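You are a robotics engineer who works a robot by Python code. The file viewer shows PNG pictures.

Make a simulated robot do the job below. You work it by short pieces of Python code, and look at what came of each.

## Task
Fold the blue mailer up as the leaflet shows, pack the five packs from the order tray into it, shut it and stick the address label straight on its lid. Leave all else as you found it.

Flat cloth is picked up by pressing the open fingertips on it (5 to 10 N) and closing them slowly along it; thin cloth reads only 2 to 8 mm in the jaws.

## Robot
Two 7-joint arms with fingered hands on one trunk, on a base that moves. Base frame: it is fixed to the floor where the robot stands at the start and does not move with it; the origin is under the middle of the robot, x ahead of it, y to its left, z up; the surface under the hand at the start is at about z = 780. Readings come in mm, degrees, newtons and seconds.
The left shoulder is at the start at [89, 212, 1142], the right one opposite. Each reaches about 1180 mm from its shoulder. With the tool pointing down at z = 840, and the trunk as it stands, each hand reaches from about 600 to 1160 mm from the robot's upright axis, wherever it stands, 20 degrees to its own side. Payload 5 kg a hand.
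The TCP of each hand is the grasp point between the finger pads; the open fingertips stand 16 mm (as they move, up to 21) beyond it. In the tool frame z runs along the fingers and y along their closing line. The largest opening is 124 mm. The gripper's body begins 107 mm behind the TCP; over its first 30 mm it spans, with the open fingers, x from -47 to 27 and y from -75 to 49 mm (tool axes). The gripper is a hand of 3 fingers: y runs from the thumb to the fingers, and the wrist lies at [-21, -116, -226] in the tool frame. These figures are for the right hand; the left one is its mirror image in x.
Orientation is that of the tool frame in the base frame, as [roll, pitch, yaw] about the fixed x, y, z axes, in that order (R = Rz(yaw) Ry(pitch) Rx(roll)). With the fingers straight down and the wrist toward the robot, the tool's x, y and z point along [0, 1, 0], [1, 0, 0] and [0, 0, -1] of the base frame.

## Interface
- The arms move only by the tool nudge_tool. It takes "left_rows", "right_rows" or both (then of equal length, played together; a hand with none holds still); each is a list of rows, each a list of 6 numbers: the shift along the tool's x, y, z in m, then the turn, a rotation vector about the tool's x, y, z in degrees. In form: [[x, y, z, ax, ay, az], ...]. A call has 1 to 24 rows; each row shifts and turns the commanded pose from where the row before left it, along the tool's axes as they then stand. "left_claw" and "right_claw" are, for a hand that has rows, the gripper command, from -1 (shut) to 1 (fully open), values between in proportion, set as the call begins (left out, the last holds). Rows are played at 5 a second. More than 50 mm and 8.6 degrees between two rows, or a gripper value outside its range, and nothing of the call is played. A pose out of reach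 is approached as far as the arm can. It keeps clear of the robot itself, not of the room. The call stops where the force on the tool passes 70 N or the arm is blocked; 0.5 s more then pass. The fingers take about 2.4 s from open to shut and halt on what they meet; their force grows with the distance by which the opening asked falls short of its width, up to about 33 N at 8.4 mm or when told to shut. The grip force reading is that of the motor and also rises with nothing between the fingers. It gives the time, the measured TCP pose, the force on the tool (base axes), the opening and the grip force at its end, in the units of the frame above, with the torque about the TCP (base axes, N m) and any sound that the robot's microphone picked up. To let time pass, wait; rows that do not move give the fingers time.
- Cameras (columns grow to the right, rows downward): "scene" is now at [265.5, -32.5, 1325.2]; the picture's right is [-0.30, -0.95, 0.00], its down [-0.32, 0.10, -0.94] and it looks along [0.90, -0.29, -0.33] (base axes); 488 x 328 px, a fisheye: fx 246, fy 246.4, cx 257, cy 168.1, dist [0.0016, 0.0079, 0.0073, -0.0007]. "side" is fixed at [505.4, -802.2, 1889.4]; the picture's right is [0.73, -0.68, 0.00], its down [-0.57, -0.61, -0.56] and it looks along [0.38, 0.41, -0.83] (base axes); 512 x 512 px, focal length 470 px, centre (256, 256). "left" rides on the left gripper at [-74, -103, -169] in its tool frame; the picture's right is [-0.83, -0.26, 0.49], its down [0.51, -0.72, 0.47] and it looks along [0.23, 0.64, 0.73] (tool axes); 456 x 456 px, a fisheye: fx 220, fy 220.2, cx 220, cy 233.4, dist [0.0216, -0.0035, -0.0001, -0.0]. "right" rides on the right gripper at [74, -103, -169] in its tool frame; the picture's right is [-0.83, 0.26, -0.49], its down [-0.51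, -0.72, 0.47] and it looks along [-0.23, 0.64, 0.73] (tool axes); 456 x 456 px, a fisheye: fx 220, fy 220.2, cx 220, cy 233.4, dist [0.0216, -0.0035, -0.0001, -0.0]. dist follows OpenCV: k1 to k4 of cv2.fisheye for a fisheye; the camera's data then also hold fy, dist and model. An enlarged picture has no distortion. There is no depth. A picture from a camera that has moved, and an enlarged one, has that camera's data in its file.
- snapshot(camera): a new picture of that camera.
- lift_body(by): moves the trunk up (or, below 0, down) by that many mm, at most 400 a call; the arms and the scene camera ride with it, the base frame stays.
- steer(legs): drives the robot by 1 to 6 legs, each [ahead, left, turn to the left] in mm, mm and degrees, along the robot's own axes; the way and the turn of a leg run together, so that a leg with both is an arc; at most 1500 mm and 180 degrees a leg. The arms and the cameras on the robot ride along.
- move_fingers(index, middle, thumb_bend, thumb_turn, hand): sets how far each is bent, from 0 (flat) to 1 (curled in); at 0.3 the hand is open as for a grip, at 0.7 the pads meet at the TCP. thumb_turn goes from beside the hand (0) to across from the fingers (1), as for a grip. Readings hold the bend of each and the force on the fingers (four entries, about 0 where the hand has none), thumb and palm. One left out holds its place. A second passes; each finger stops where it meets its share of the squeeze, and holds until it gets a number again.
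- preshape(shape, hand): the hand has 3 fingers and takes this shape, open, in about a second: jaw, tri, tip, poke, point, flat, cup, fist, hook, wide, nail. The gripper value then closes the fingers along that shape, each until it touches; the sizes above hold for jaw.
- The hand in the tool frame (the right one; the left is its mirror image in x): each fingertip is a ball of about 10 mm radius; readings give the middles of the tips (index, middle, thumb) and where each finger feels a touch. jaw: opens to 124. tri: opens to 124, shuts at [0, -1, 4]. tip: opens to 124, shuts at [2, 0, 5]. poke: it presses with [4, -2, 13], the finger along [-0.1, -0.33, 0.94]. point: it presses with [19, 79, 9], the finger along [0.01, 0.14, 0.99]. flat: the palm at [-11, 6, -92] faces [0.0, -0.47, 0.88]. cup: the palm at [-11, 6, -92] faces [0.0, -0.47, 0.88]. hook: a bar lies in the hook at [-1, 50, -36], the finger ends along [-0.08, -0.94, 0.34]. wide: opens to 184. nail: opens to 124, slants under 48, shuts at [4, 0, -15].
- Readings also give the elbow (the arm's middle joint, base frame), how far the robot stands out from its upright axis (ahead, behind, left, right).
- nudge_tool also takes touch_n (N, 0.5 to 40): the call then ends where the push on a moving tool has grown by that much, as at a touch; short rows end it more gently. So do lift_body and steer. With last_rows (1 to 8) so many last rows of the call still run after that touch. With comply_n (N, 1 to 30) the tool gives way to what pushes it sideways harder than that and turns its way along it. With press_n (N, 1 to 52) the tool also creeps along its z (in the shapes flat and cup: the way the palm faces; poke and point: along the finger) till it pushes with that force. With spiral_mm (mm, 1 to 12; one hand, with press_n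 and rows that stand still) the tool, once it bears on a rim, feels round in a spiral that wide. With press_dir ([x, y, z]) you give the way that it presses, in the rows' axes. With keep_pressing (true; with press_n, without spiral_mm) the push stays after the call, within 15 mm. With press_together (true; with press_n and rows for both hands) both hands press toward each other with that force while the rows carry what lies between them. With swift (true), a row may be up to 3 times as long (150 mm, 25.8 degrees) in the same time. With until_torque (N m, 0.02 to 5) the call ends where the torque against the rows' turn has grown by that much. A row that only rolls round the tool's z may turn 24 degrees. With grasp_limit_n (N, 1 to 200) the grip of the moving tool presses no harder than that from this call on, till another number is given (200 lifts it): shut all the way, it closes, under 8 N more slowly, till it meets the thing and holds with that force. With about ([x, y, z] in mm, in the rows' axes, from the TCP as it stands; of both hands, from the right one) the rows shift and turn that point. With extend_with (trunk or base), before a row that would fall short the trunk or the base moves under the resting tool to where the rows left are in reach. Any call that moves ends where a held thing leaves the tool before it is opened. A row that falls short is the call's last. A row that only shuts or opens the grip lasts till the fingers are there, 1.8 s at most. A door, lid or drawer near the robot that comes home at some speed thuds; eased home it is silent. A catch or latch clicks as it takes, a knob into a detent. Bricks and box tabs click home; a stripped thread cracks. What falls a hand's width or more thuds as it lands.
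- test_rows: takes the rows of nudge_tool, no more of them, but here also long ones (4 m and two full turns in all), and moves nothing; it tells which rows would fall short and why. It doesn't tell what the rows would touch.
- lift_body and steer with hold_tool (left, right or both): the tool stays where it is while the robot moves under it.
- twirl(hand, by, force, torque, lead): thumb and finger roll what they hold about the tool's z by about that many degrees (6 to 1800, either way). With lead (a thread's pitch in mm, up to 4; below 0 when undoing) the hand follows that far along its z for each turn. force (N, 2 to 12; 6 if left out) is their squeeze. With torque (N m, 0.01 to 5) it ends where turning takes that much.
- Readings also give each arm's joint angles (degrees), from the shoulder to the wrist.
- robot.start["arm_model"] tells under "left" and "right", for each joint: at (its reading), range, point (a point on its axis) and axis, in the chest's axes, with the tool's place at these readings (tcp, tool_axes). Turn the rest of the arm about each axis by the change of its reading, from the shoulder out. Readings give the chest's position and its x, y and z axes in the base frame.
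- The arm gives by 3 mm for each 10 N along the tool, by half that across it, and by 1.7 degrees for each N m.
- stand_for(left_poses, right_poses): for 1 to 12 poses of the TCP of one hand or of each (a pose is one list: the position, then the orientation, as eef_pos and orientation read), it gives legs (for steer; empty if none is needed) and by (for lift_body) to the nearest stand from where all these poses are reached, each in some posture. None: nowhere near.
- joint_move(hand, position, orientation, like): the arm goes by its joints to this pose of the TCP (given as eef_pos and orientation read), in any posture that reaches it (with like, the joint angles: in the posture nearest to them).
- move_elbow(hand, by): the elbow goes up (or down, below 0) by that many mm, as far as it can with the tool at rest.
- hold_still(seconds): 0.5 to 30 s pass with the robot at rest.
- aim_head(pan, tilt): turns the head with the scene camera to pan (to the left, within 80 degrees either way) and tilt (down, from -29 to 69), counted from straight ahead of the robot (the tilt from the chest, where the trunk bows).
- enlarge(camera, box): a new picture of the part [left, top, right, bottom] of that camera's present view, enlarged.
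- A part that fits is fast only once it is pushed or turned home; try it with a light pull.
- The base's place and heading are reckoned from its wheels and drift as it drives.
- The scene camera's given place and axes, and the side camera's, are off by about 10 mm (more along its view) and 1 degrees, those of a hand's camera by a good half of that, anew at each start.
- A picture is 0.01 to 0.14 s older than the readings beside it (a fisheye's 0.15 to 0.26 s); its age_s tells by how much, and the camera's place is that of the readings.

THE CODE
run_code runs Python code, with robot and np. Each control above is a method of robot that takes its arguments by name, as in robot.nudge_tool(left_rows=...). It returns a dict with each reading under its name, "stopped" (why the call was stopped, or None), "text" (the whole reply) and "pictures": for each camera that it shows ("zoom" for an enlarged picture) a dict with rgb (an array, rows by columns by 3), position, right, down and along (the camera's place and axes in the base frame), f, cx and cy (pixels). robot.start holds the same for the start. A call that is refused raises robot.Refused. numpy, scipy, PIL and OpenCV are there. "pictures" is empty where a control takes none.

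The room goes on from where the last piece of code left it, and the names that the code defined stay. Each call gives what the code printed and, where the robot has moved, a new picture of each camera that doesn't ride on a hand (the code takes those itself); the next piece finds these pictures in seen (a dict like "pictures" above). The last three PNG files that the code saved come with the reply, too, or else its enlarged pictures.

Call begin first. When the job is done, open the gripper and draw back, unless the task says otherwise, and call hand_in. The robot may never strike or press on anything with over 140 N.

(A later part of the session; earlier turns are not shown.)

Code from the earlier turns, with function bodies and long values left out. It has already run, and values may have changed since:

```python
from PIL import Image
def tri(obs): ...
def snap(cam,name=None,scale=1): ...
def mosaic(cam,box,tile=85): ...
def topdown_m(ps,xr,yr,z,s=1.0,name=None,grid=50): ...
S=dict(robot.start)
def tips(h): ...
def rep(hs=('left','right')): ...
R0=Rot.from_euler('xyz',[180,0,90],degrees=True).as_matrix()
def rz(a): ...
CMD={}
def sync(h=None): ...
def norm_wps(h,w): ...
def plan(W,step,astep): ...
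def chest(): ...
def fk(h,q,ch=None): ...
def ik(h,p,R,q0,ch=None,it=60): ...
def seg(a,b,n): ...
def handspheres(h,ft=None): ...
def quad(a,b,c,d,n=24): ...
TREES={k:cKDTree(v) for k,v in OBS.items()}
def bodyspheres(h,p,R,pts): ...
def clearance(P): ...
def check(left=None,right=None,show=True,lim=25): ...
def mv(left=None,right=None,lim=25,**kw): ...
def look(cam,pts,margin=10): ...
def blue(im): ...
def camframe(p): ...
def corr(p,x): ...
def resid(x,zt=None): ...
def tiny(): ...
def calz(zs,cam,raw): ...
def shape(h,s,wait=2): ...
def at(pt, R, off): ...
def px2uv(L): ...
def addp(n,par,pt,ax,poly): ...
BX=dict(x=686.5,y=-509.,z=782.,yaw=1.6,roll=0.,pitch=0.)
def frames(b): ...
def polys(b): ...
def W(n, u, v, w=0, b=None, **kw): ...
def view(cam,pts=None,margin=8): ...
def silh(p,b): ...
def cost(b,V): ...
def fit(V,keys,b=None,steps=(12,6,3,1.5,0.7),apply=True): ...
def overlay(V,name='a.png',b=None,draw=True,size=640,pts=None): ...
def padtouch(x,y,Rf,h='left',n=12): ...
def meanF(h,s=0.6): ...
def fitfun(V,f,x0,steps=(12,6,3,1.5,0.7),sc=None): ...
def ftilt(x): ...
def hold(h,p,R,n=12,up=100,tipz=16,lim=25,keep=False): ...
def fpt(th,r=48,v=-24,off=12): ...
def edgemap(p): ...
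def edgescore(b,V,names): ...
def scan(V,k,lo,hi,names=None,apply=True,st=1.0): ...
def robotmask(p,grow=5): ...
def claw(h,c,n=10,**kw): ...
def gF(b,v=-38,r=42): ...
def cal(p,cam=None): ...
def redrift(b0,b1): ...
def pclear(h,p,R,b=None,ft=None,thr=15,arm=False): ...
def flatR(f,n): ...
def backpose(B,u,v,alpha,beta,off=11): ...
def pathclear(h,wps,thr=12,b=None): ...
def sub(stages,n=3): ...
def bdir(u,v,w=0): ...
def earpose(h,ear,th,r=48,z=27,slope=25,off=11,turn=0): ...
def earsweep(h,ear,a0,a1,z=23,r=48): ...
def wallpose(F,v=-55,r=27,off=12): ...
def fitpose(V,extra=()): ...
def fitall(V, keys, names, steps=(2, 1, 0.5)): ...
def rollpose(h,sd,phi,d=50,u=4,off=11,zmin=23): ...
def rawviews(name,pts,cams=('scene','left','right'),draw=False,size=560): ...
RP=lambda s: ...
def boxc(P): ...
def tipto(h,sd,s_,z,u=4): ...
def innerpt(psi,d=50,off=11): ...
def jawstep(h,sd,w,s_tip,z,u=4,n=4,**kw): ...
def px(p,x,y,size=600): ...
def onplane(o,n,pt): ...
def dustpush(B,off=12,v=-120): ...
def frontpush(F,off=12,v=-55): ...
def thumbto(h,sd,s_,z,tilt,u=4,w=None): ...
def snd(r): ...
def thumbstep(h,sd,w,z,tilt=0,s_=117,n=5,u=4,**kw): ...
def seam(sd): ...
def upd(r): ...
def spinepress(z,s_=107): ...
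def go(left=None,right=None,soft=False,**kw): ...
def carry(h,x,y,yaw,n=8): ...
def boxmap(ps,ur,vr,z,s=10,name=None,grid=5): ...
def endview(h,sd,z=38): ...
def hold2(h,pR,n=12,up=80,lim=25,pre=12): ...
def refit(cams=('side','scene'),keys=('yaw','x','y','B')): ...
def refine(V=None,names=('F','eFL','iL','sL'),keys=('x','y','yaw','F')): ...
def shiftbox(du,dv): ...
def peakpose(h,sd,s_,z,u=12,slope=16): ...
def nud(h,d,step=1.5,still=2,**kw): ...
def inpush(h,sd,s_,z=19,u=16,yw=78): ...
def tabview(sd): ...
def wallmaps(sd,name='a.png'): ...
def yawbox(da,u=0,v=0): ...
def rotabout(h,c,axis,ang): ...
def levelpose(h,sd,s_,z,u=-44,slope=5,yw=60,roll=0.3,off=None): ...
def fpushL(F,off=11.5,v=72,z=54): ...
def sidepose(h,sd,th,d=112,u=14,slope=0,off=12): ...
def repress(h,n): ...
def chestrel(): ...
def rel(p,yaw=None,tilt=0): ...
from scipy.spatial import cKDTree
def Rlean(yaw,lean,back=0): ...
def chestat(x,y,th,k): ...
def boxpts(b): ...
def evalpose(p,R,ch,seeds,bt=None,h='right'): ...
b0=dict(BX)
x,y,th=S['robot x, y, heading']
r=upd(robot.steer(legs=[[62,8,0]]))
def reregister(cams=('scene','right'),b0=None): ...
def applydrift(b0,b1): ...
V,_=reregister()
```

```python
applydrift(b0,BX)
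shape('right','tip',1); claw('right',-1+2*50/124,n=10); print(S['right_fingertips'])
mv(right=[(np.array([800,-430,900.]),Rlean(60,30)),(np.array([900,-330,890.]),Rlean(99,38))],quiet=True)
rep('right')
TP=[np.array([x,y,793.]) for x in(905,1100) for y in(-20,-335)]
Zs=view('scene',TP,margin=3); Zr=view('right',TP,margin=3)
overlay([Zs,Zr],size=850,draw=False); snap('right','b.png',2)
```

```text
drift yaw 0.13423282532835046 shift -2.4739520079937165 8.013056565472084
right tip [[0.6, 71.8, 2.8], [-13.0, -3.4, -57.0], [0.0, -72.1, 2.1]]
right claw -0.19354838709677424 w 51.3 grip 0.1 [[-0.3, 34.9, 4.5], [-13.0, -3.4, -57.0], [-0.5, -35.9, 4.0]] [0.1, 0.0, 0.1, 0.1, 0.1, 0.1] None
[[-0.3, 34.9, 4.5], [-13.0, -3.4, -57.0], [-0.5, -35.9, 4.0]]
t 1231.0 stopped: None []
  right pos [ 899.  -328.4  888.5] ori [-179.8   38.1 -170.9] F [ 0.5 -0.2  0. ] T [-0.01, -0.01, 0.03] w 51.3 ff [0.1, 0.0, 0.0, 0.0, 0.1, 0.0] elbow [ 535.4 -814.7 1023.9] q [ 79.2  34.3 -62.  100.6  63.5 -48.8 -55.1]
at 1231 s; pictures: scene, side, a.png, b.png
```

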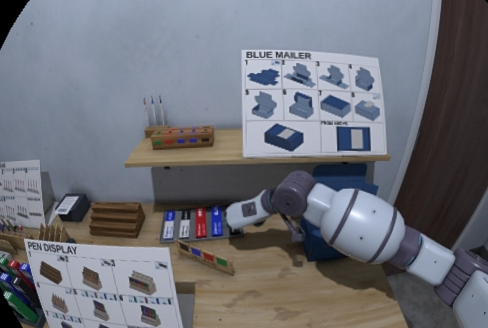

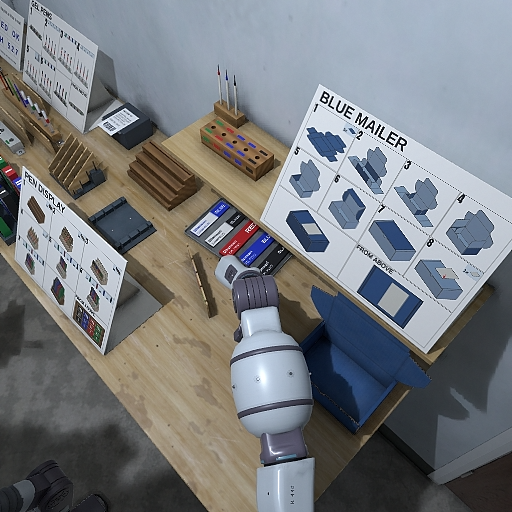

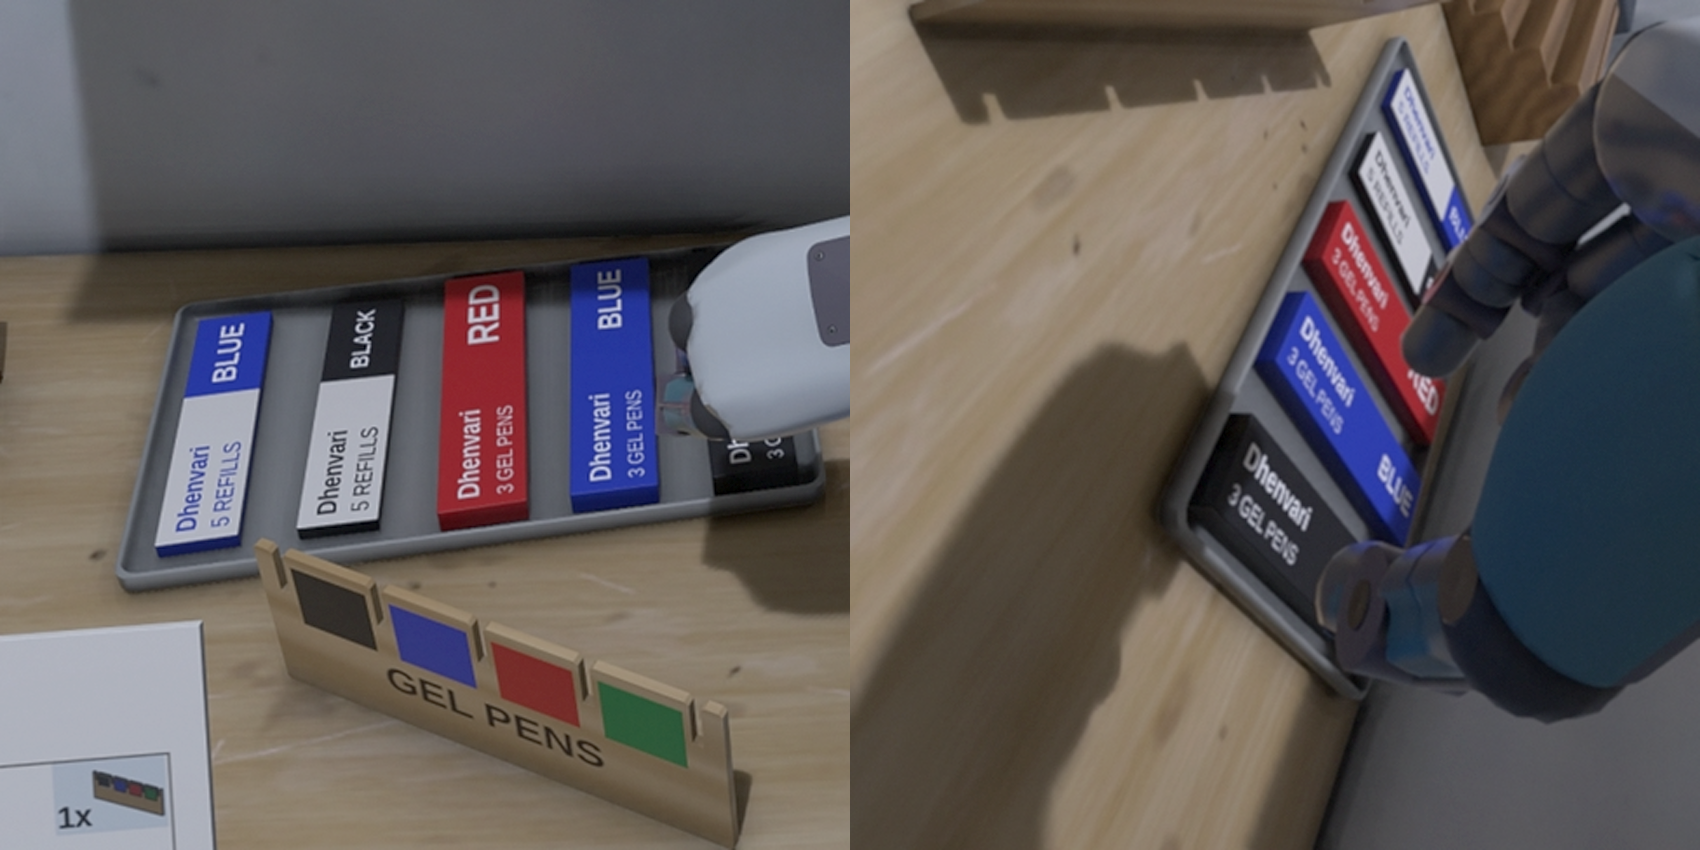

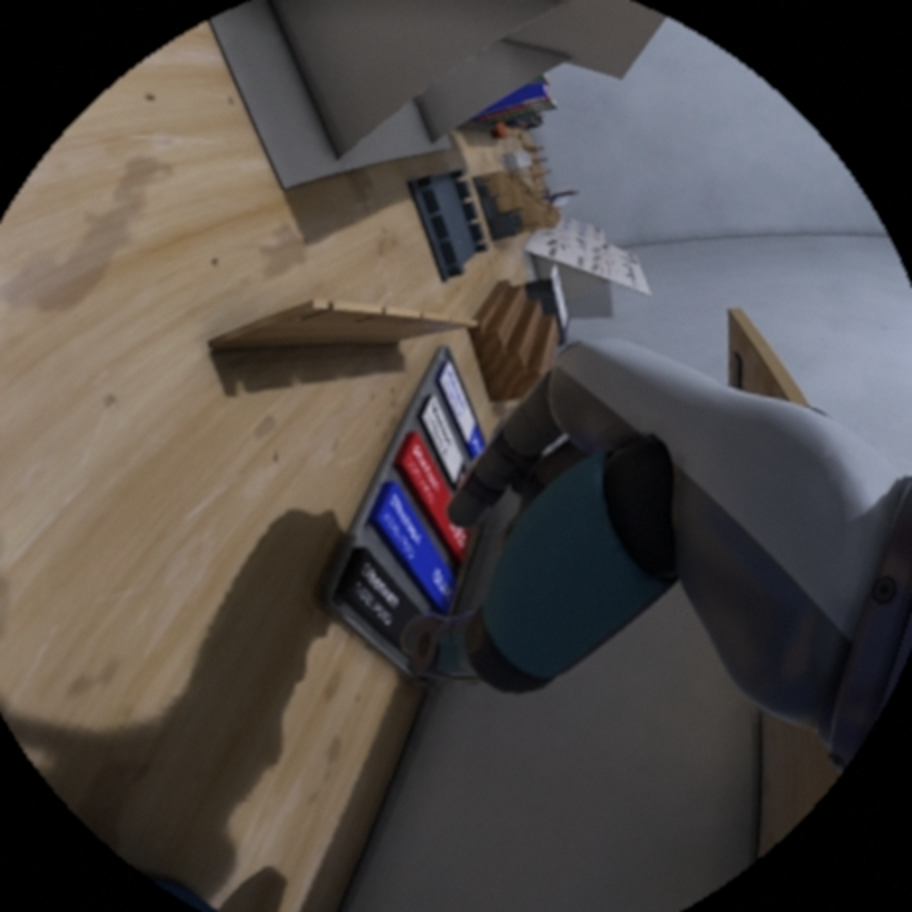

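```python
obs={'bR':[((156,545),(557,69)),((240,536),(544,100))],'kR':[((298,529),(528,132)),((379,520),(514,164))],'red':[((439,516),(494,201)),((528,504),(471,249))],'blu':[((570,497),(458,293)),((658,486),(425,352))],'blk':[((712,481),(400,415)),((797,471),(365,500))]}
for k,o in obs.items():
    print(k,[(lambda r:(r[0].round(1),round(r[1][0],1)))(tri([px(Zs,*a,size=850),px(Zr,*b,size=850)])) for a,b in o])
print('rim',tri([px(Zs,117,572,size=850),px(Zr,547,38,size=850)]))
ps=[cal(dict(p,cam='side')) for p in mosaic('side',[170,185,310,325],tile=75)]
Image.fromarray(np.hstack([topdown_m(q,(890,1130),(-350,0),796,s=2.4,grid=20) for q in([Zs],ps)])).save('a.png')
topdown_m([Zr],(890,1130),(-350,0),796,s=2.4,grid=20,name='b.png'); tiny()
```

```text
bR [(array([905.3, -59.3, 797.4]), np.float64(0.4)), (array([907.1, -94.1, 800.7]), np.float64(0.7))]
kR [(array([ 913.5, -115.8,  797.2]), np.float64(0.7)), (array([ 912.3, -150.8,  803.2]), np.float64(0.6))]
red [(array([ 917.1, -174.4,  800.3]), np.float64(0.9)), (array([ 917.1, -212.2,  805.7]), np.float64(0.1))]
blu [(array([ 926.1, -228.2,  801.8]), np.float64(1.5)), (array([ 924.8, -265.8,  806.9]), np.float64(0.0))]
blk [(array([ 933.3, -287.8,  802.5]), np.float64(1.4)), (array([ 932.1, -324.5,  809.4]), np.float64(1.5))]
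rim (array([893.2, -46.2, 792.6]), [np.float64(1.497462935834452), np.float64(1.497462935834488)])
at 1231 s; pictures: a.png, b.png, t.png
```

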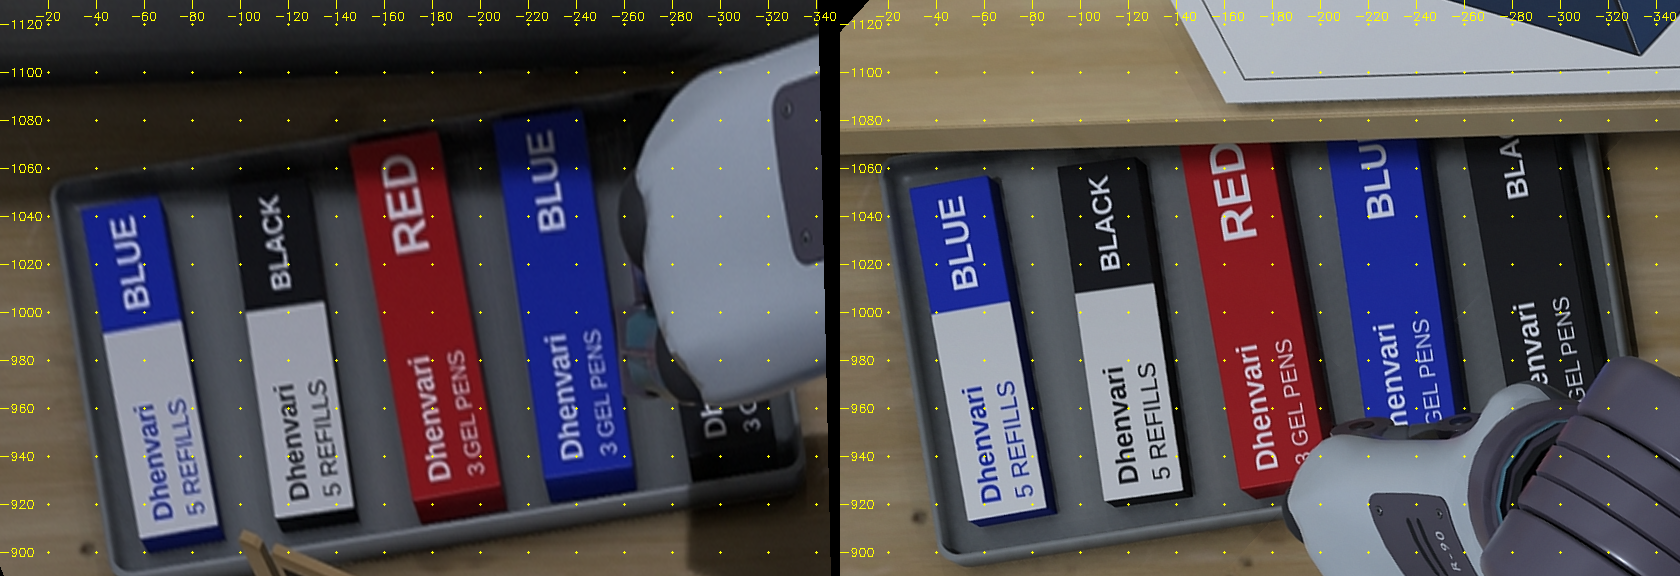

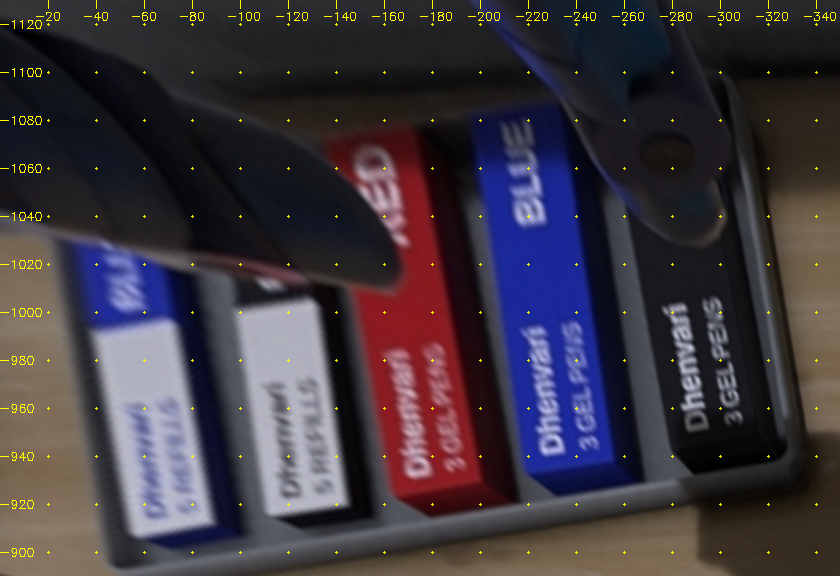

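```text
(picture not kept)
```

```python
PK={'bR':(979,-62,9.8,33,6.5),'kR':(987,-120,7.6,33,6.5),'red':(998,-175,9.7,37,11.5),'blu':(1008,-232,8.3,37,11.5),'blk':(1017,-292,9.0,37,11.5)}
ZF=783.5; LEAN=38
def pickpose(k,dz=0,dy=0,dx=0):
    x,y,yw,w,t=PK[k]; R=Rlean(90+yw,LEAN)
    return at(np.array([x,y,ZF+10+dz])+rz(yw)@[dx,dy,0],R,[0,0,4.3])
def boxcheck(h,wps,thr=25):
    bt=cKDTree(boxpts(BX)); P=plan({h:norm_wps(h,wps)},25,8)[h]; q=np.array(S[h+'_joint angles']); out={}
    for p,R in P:
        q,e,pts=ik(h,p,R,q); C,r,nm=bodyspheres(h,p,R,pts); d=bt.query(C)[0]-r
        for x,n in zip(d,nm):
            if x<min(thr,out.get(n,1e9)): out[n]=round(x)
    return out
claw('right',-1+2*40/124,n=6)
p,R=pickpose('red',dz=24,dy=2)
wps=[(p+[-60,0,45],R),(p,R)]; print(check(right=wps),boxcheck('right',wps,60))
mv(right=wps,quiet=True,step=15,lim=15)
def pview(k,name='a.png',m=10):
    x,y,yw,w,t=PK[k]; pts=[np.array([x+a,y+b,795.]) for a in(-75,40) for b in(-45,45)]
    Z=[view(c,pts,margin=m) for c in('scene','right')]; T=tips('right')[[0,2]]
    overlay(Z,size=800,draw=False,name=name,pts=np.vstack([T,np.c_[T[:,:2],[ZF+t]*2]])); return Z
Z=pview('red'); rep('right')
```

```text
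right claw -0.3548387096774194 w 43.0 grip 0.0 [[1.2, 29.3, 4.9], [-13.6, -4.1, -55.6], [-0.3, -30.5, 2.4]] [0.0, 0.0, 0.0, 0.0, 0.0, 0.0] None
check: every row is in reach {('right', 'shelf'): (-5, 'wrist'), ('right', 'divider'): (51, 'index'), ('right', 'table'): (87, 'palm')} {'right': (array([ 83.,  12., -66.,  70.,  65., -43., -65.]), 0, array([ 598., -638., 1011.]))}
False {}
check: every row is in reach {('right', 'shelf'): (-5, 'wrist')} 
Traceback (most recent call last):
  File "code157", line 16, in <module>
    mv(right=wps,quiet=True,step=15,lim=15)
    ~~^^^^^^^^^^^^^^^^^^^^^^^^^^^^^^^^^^^^^
  File "code16", line 58, in mv
    if not check(left,right,show=False,lim=lim): raise RuntimeError('check failed')
                                                 ^^^^^^^^^^^^^^^^^^^^^^^^^^^^^^^^^^
RuntimeError: check failed
at 1233 s; pictures: scene, side
```

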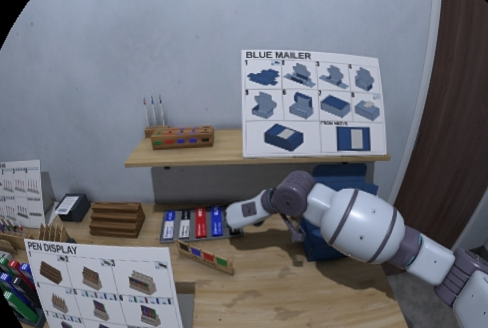

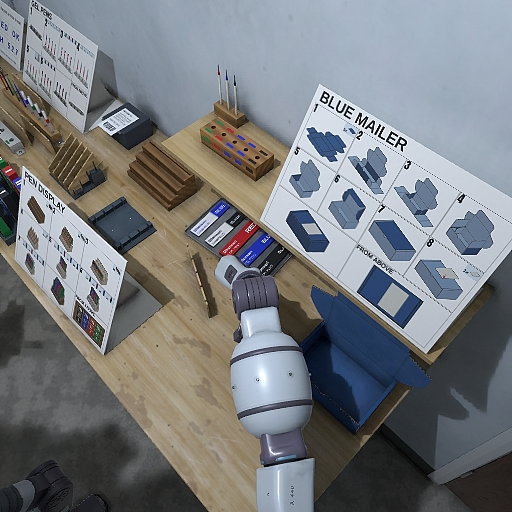

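```python
def pickpose(k,dz=0,dy=0,dx=-12,lean=None):
    x,y,yw,w,t=PK[k]; R=Rlean(90+yw,lean or (45 if t>9 else 40))
    return at(np.array([x,y,ZF+10+dz])+rz(yw)@[dx,dy,0],R,[0,0,4.3])
for k in PK:
    p,R=pickpose(k); c=clearance({'right':[(p,R),(p+[0,0,22],R)]}); c2=clearance({'right':[(p+[-45,0,62],R)]})
    print(k,c[('right','shelf')],c[('right','divider')],c[('right','table')],c2[('right','shelf')],c2[('right','divider')])
p,R=pickpose('red',dz=22,dy=2)
wps=[(p+[-45,0,40],R),(p,R)]; print(check(right=wps),boxcheck('right',wps,60))
mv(right=wps,quiet=True,step=15,lim=15,touch_n=8)
def pview(k,name='a.png',m=10):
    x,y,yw,w,t=PK[k]; pts=[np.array([x+a,y+b,795.]) for a in(-75,40) for b in(-45,45)]
    Z=[view(c,pts,margin=m) for c in('scene','right')]; T=tips('right')[[0,2]]
    overlay(Z,size=800,draw=False,name=name,pts=np.vstack([T,np.c_[T[:,:2],[ZF+t]*2]])); return Z
Z=pview('red'); rep('right')
```

```text
bR (20, 'wrist') (21, 'thumb') (61, 'palm') (35, 'wrist') (43, 'thumb')
kR (19, 'wrist') (17, 'cam') (61, 'palm') (34, 'wrist') (47, 'index')
red (30, 'wrist') (22, 'cam') (54, 'palm') (40, 'wrist') (46, 'index')
blu (28, 'wrist') (51, 'cam') (54, 'palm') (36, 'wrist') (64, 'palm')
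blk (24, 'wrist') (89, 'palm') (54, 'palm') (27, 'wrist') (82, 'palm')
check: every row is in reach {('right', 'shelf'): (28, 'wrist'), ('right', 'divider'): (36, 'palm'), ('right', 'table'): (76, 'palm')} {'right': (array([ 80.,  15., -67.,  76.,  56., -37., -61.]), 0, array([ 583., -660.,  993.]))}
True {}
t 1242.0 stopped: None []
  right pos [ 982.3 -175.9  818.6] ori [-179.8   45.1 -170. ] F [-0.4 -0.9 -0.4] T [-0.03, 0.01, 0.01] w 43.0 ff [0.1, 0.0, 0.0, 0.0, 0.0, 0.0] elbow [ 580.9 -658.1  989.1] q [ 80.   14.4 -66.2  76.2  55.6 -37.5 -62. ]
at 1242 s; pictures: scene, side, a.png
```

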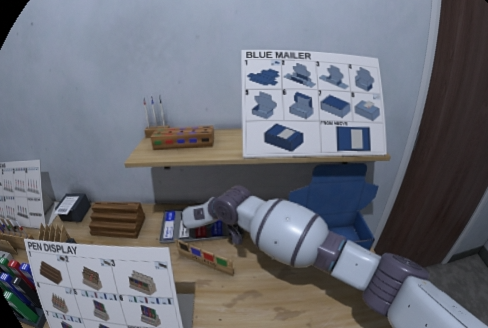

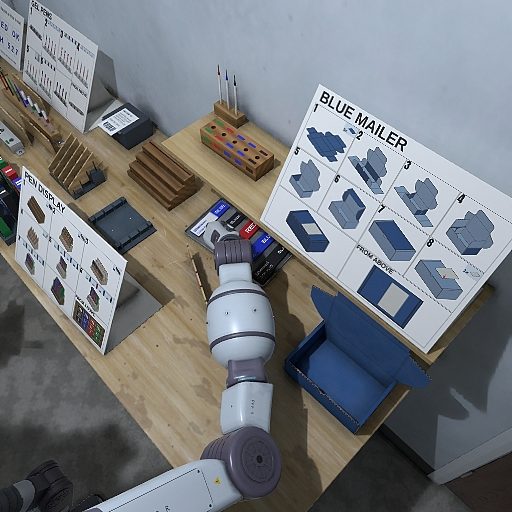

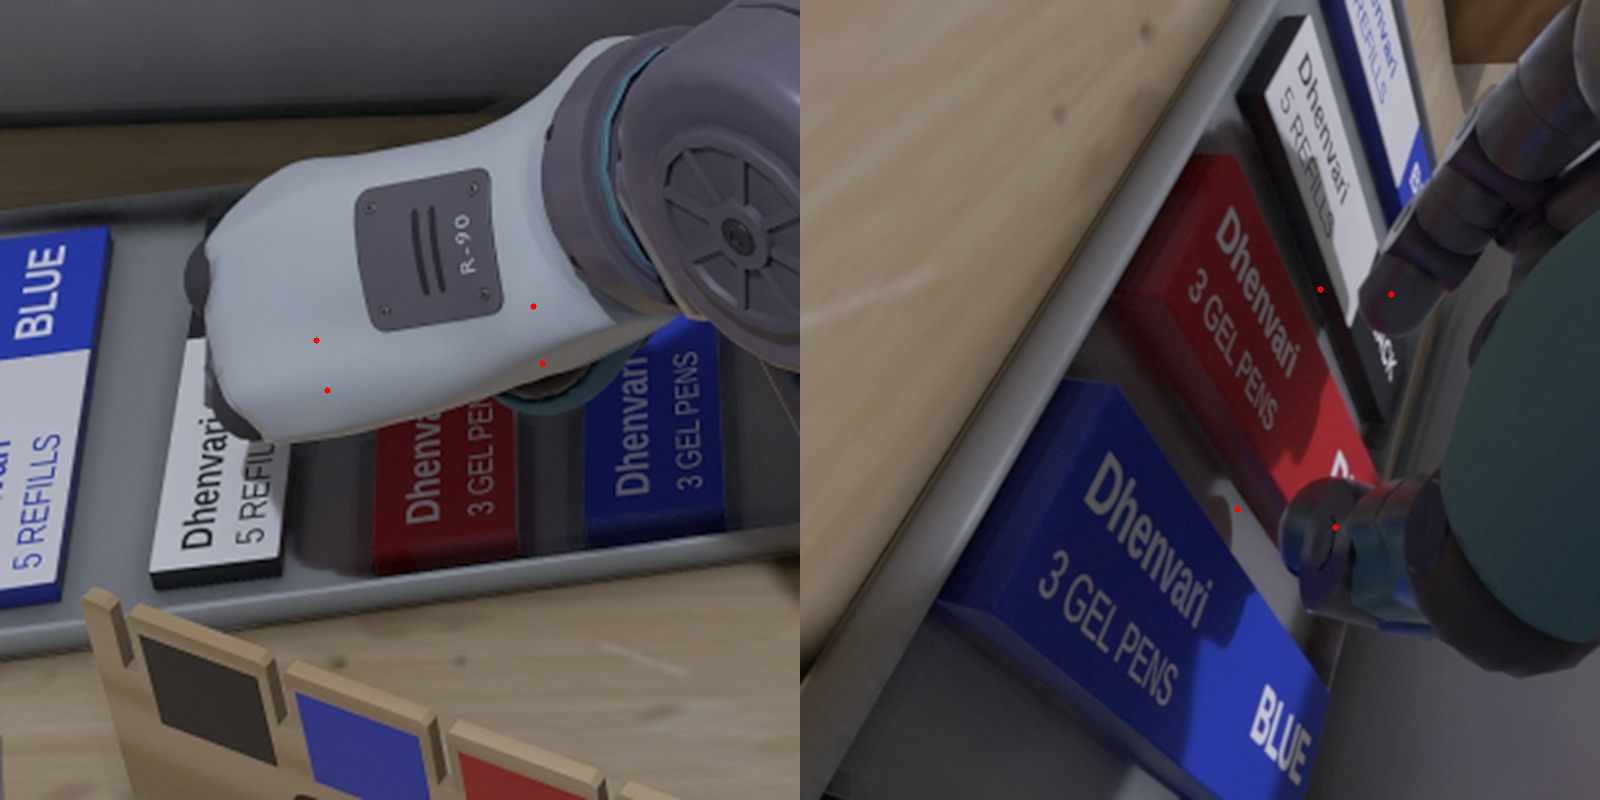

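```python
def descend(k,dy=0,dx=-12,zmin=-3):
    p,R=pickpose(k,dz=7,dy=dy,dx=dx)
    go(right=(p,R),step=4,quiet=True,soft=True,touch_n=6)
    for dz in np.arange(5,zmin-0.1,-2):
        r=go(right=pickpose(k,dz=dz,dy=dy,dx=dx),step=2,still=2,quiet=True)
        ff=S['right_finger forces']; print(dz,S['right_mean force'],ff,tips('right')[[0,2]].round(0).tolist(),S['right_touch'])
        if max(ff)>2.0: break
descend('red',dy=1)
Z=pview('red')
```

```text
5.0 [0.22, -0.19, 0.3] [0.1, 0.0, 0.0, 0.0, 0.0, 0.0] [[980.0, -145.0, 798.0], [990.0, -205.0, 800.0]] None
3.0 [-0.46, 0.3, 0.31] [0.1, 0.1, 0.1, 0.1, 0.1, 0.0] [[980.0, -146.0, 796.0], [990.0, -206.0, 798.0]] None
1.0 [0.36, 0.09, 2.46] [8.3, 0.1, 0.0, 0.0, 6.9, 0.0] [[979.0, -148.0, 795.0], [988.0, -202.0, 797.0]] [[2.2, 22.3, 8.1], None, [1.5, -20.2, 5.3]]
at 1246 s; pictures: scene, side, a.png
```

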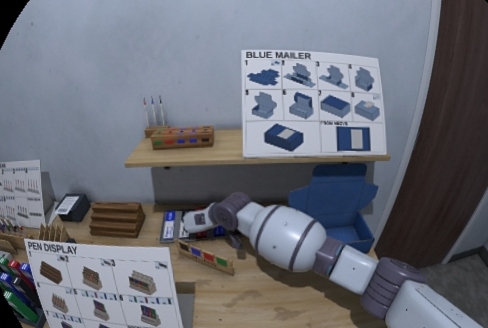

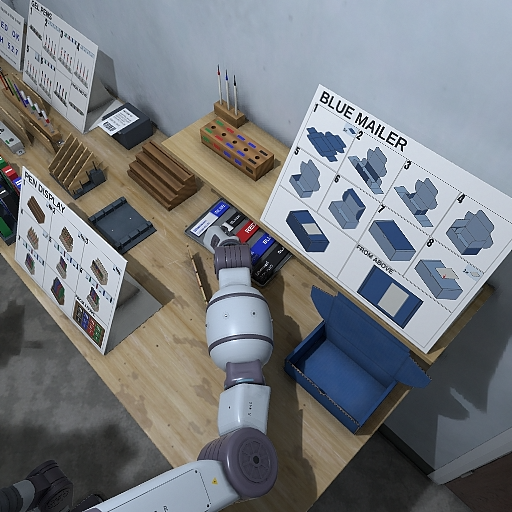

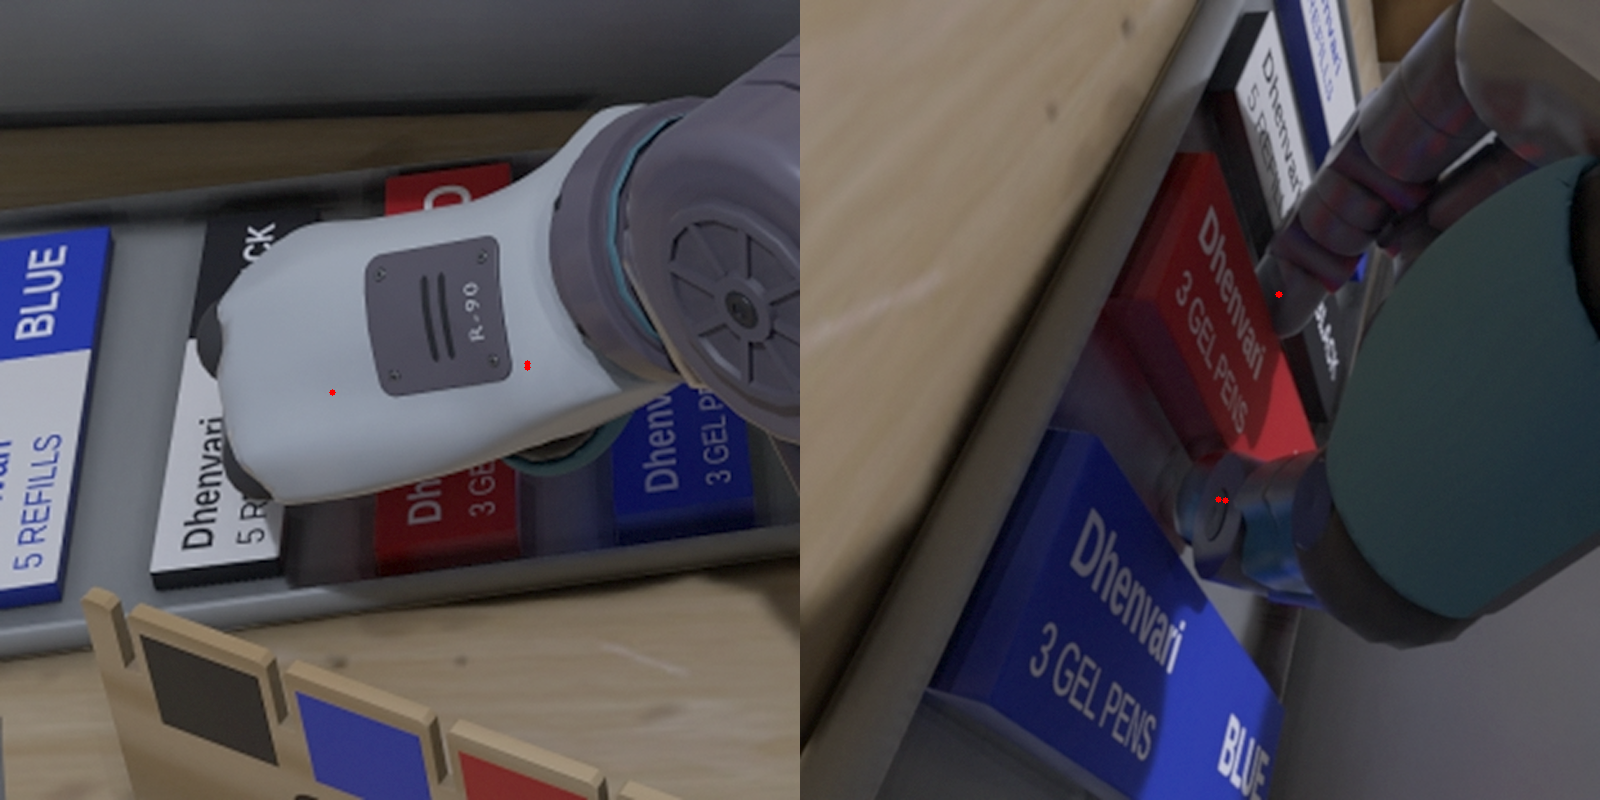

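```python
claw('right',-1,n=8,grasp_limit_n=16); print(S['right_touch'],meanF('right'))
go(right=(CMD['right'][0]+[0,0,18],None),step=3,quiet=True); print(S['right_width'],S['right_finger forces'],meanF('right'),S['right_touch'])
Z=pview('red')
```

```text
right claw -1 w 33.2 grip 16.2 [[0.9, 26.2, 4.9], [-12.9, -1.7, -71.0], [-0.2, -26.9, 3.6]] [17.5, 0.0, 0.1, 0.0, 14.3, 0.0] None
[[2.2, 20.8, 7.0], None, [0.7, -17.3, 3.8]] [0.1 0.9 3.1]
32.6 [6.7, 0.0, 0.0, 0.0, 6.7, 0.0] [-0.5  0.5 -0.6] [[0.8, 18.6, 4.7], None, [1.9, -18.1, 3.6]]
at 1250 s; pictures: scene, side, a.png
```

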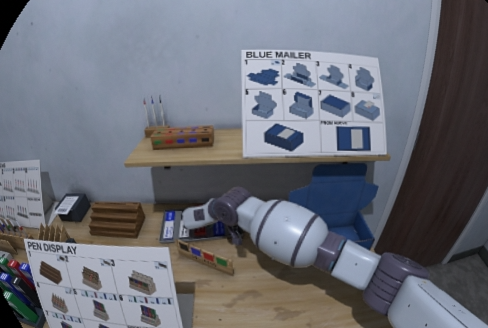

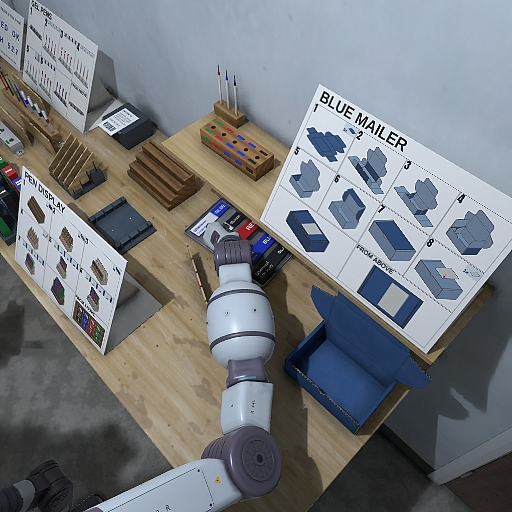

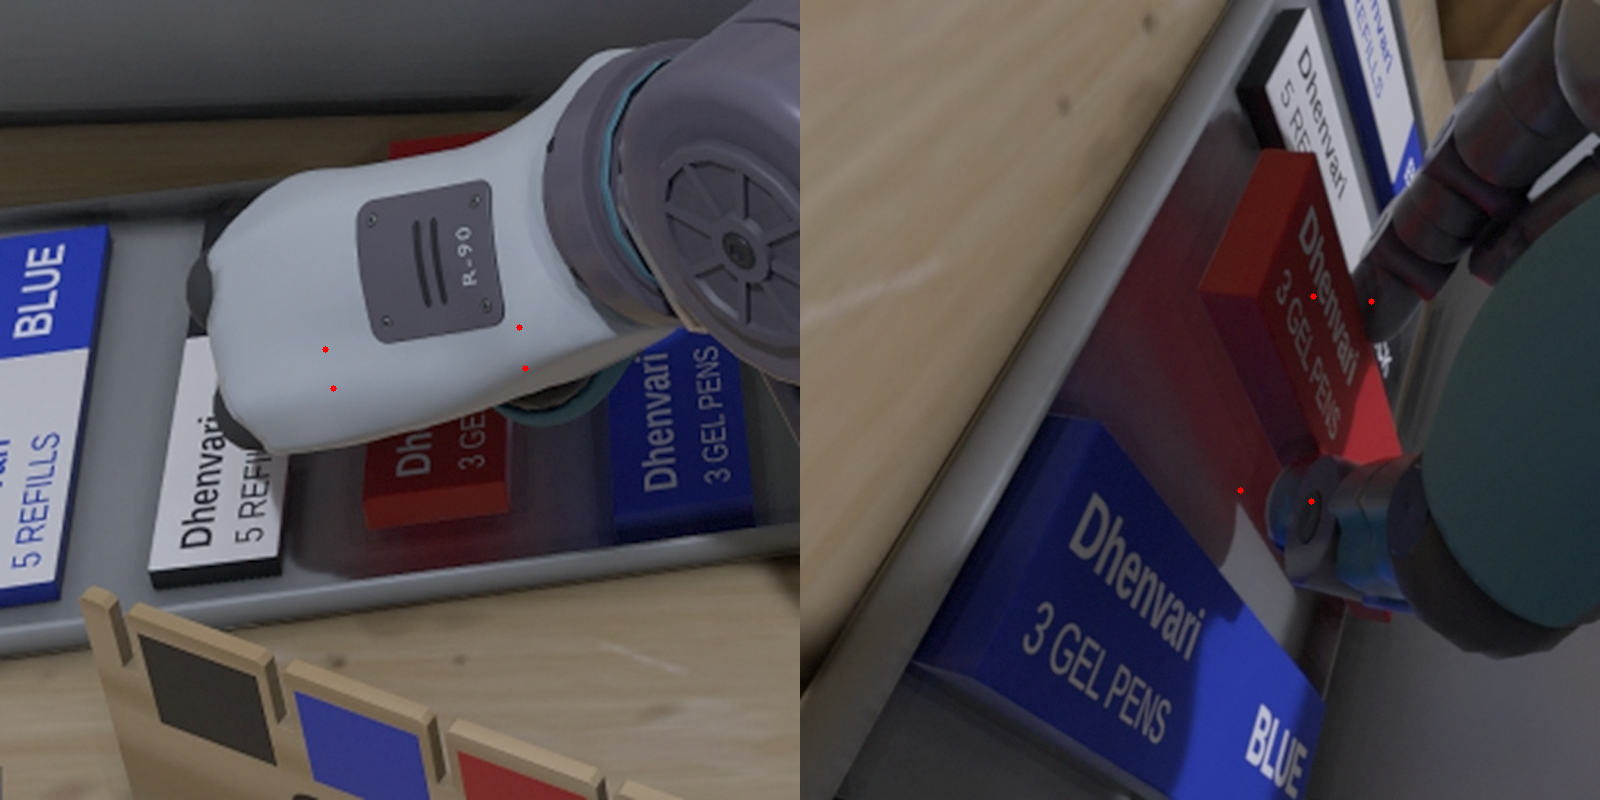

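```python
def placepose(u,v,z,lean=37,back=0,dyaw=0): return at(W('base',u,v,z),Rlean(BX['yaw']+dyaw,lean,back),[0,0,4.3])
def tobox(k,u=0,v=8):
    p,R=pickpose(k); ln=45 if PK[k][4]>9 else 40
    wps=[(p+[-45,0,62],R),(np.array([880,min(p[1]-40,-300),890]),Rlean(90,ln)),(np.array([820,-450,900.]),Rlean(45,ln)),placepose(-25,45,120,ln,dyaw=5),placepose(u,v,105,ln)]
    print(boxcheck('right',wps,25)); mv(right=wps,step=18,astep=4,quiet=True,lim=15); return wps
for z in(100,60,40,22):
    print(z,pclear('right',*placepose(0,8,z),thr=25))
tobox('red'); rep('right')
def bview(name='a.png'):
    pts=[W('base',u,v,z) for u in(-70,70) for v in(-105,105) for z in(0,70)]
    Z=[view(c,pts,margin=4) for c in('side','scene','right')]; overlay(Z,size=580,draw=False,name=name); return Z
Z=bview()
```

```text
100 {'lid:index': 13, 'lid:palm': 13, 'lid:middle': 13, 'T:palm': 16, 'T:middle': 19, 'dL:index': 23, 'dL:palm': 19}
60 {'lid:index': 13, 'lid:palm': 14, 'lid:middle': 13, 'dL:index': 23, 'dL:palm': 19}
40 {'F:thumb': 19, 'B:index': 23, 'lid:index': 13, 'lid:palm': 14, 'lid:middle': 13, 'dL:index': 23, 'dL:palm': 19}
22 {'base:index': 10, 'base:thumb': 10, 'F:thumb': 14, 'B:index': 18, 'B:palm': 22, 'lid:index': 14, 'lid:palm': 14, 'lid:middle': 13, 'dL:index': 23, 'dL:palm': 20, 'eBL:palm': 18, 'eFL:thumb': 22, 'sL:thumb': 20, 'sL:palm': 17, 'pL:index': 23, 'pL:thumb': 15, 'pL:palm': 13, 'iL:index': 23, 'iL:thumb': 15, 'iL:palm': 13}
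{'palm': 14, 'index': 13, 'middle': 13}
t 1258.7 stopped: None []
  right pos [ 896.2 -625.2  889.2] ori [179.8  45.1  92.9] F [-0.4  0.1  0.1] T [0.01, -0.01, 0.0] w 31.9 ff [6.2, 0.0, 0.0, 0.1, 6.0, 0.0] elbow [ 475.2 -776.3  925. ] q [  62.5   28.4  -41.   104.2  -10.2 -100.5   12. ]
at 1259 s; pictures: scene, side, a.png
```

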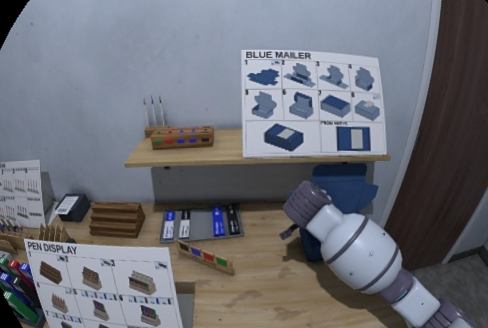

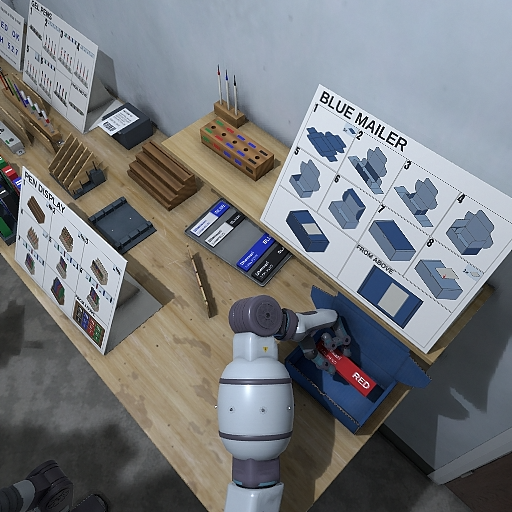

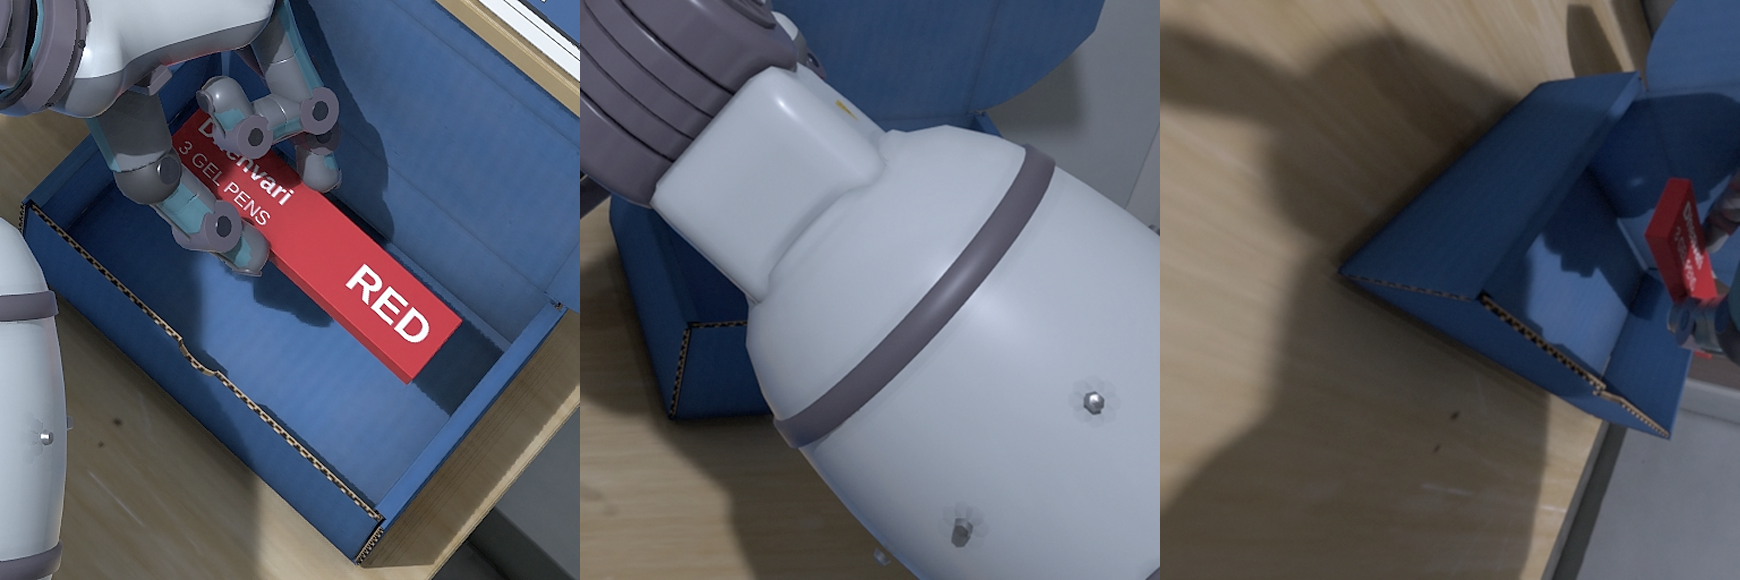

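```python
r=upd(robot.move_elbow(hand='right',by=170)); rep('right')
Z=view('side',[W('base',u,v,z) for u in(-70,70) for v in(-105,105) for z in(0,110)],margin=4)
boxmap([Z],(-80,80),(-120,120),109,s=4,name='b.png',grid=10)
wps=[placepose(0,8,60,40),placepose(0,8,36,38)]
print(check(right=wps))
mv(right=wps,step=6,astep=2,quiet=True,lim=15,touch_n=6); rep('right')
Z=bview()
```

```text
t 1260.6 stopped: None []
  right pos [ 896.1 -625.   889.1] ori [179.9  45.1  92.9] F [-0.8  0.2 -0.3] T [-0.02, 0.02, -0.01] w 32.5 ff [10.0, 0.0, 0.0, 0.1, 9.9, 0.0] elbow [ 541.4 -860.9 1092. ] q [ 89.2  41.3 -78.9 104.1  14.4 -99.4  39.8]
check: every row is in reach {('right', 'table'): (88, 'palm')} {'right': (array([ 83.,  42., -76., 101.,  14., -91.,  44.]), 0, array([ 518., -868., 1059.]))}
True
t 1263.7 stopped: None []
  right pos [ 897.2 -624.9  821.8] ori [179.7  38.1  92.5] F [-0.2  0.7 -0.4] T [0.02, -0.04, 0.01] w 32.4 ff [6.6, 0.0, 0.1, 0.0, 6.5, 0.0] elbow [ 522.  -869.6 1065.1] q [ 85.   42.3 -78.7 101.3  15.1 -91.1  45.3]
at 1264 s; pictures: scene, side, b.png, a.png
```

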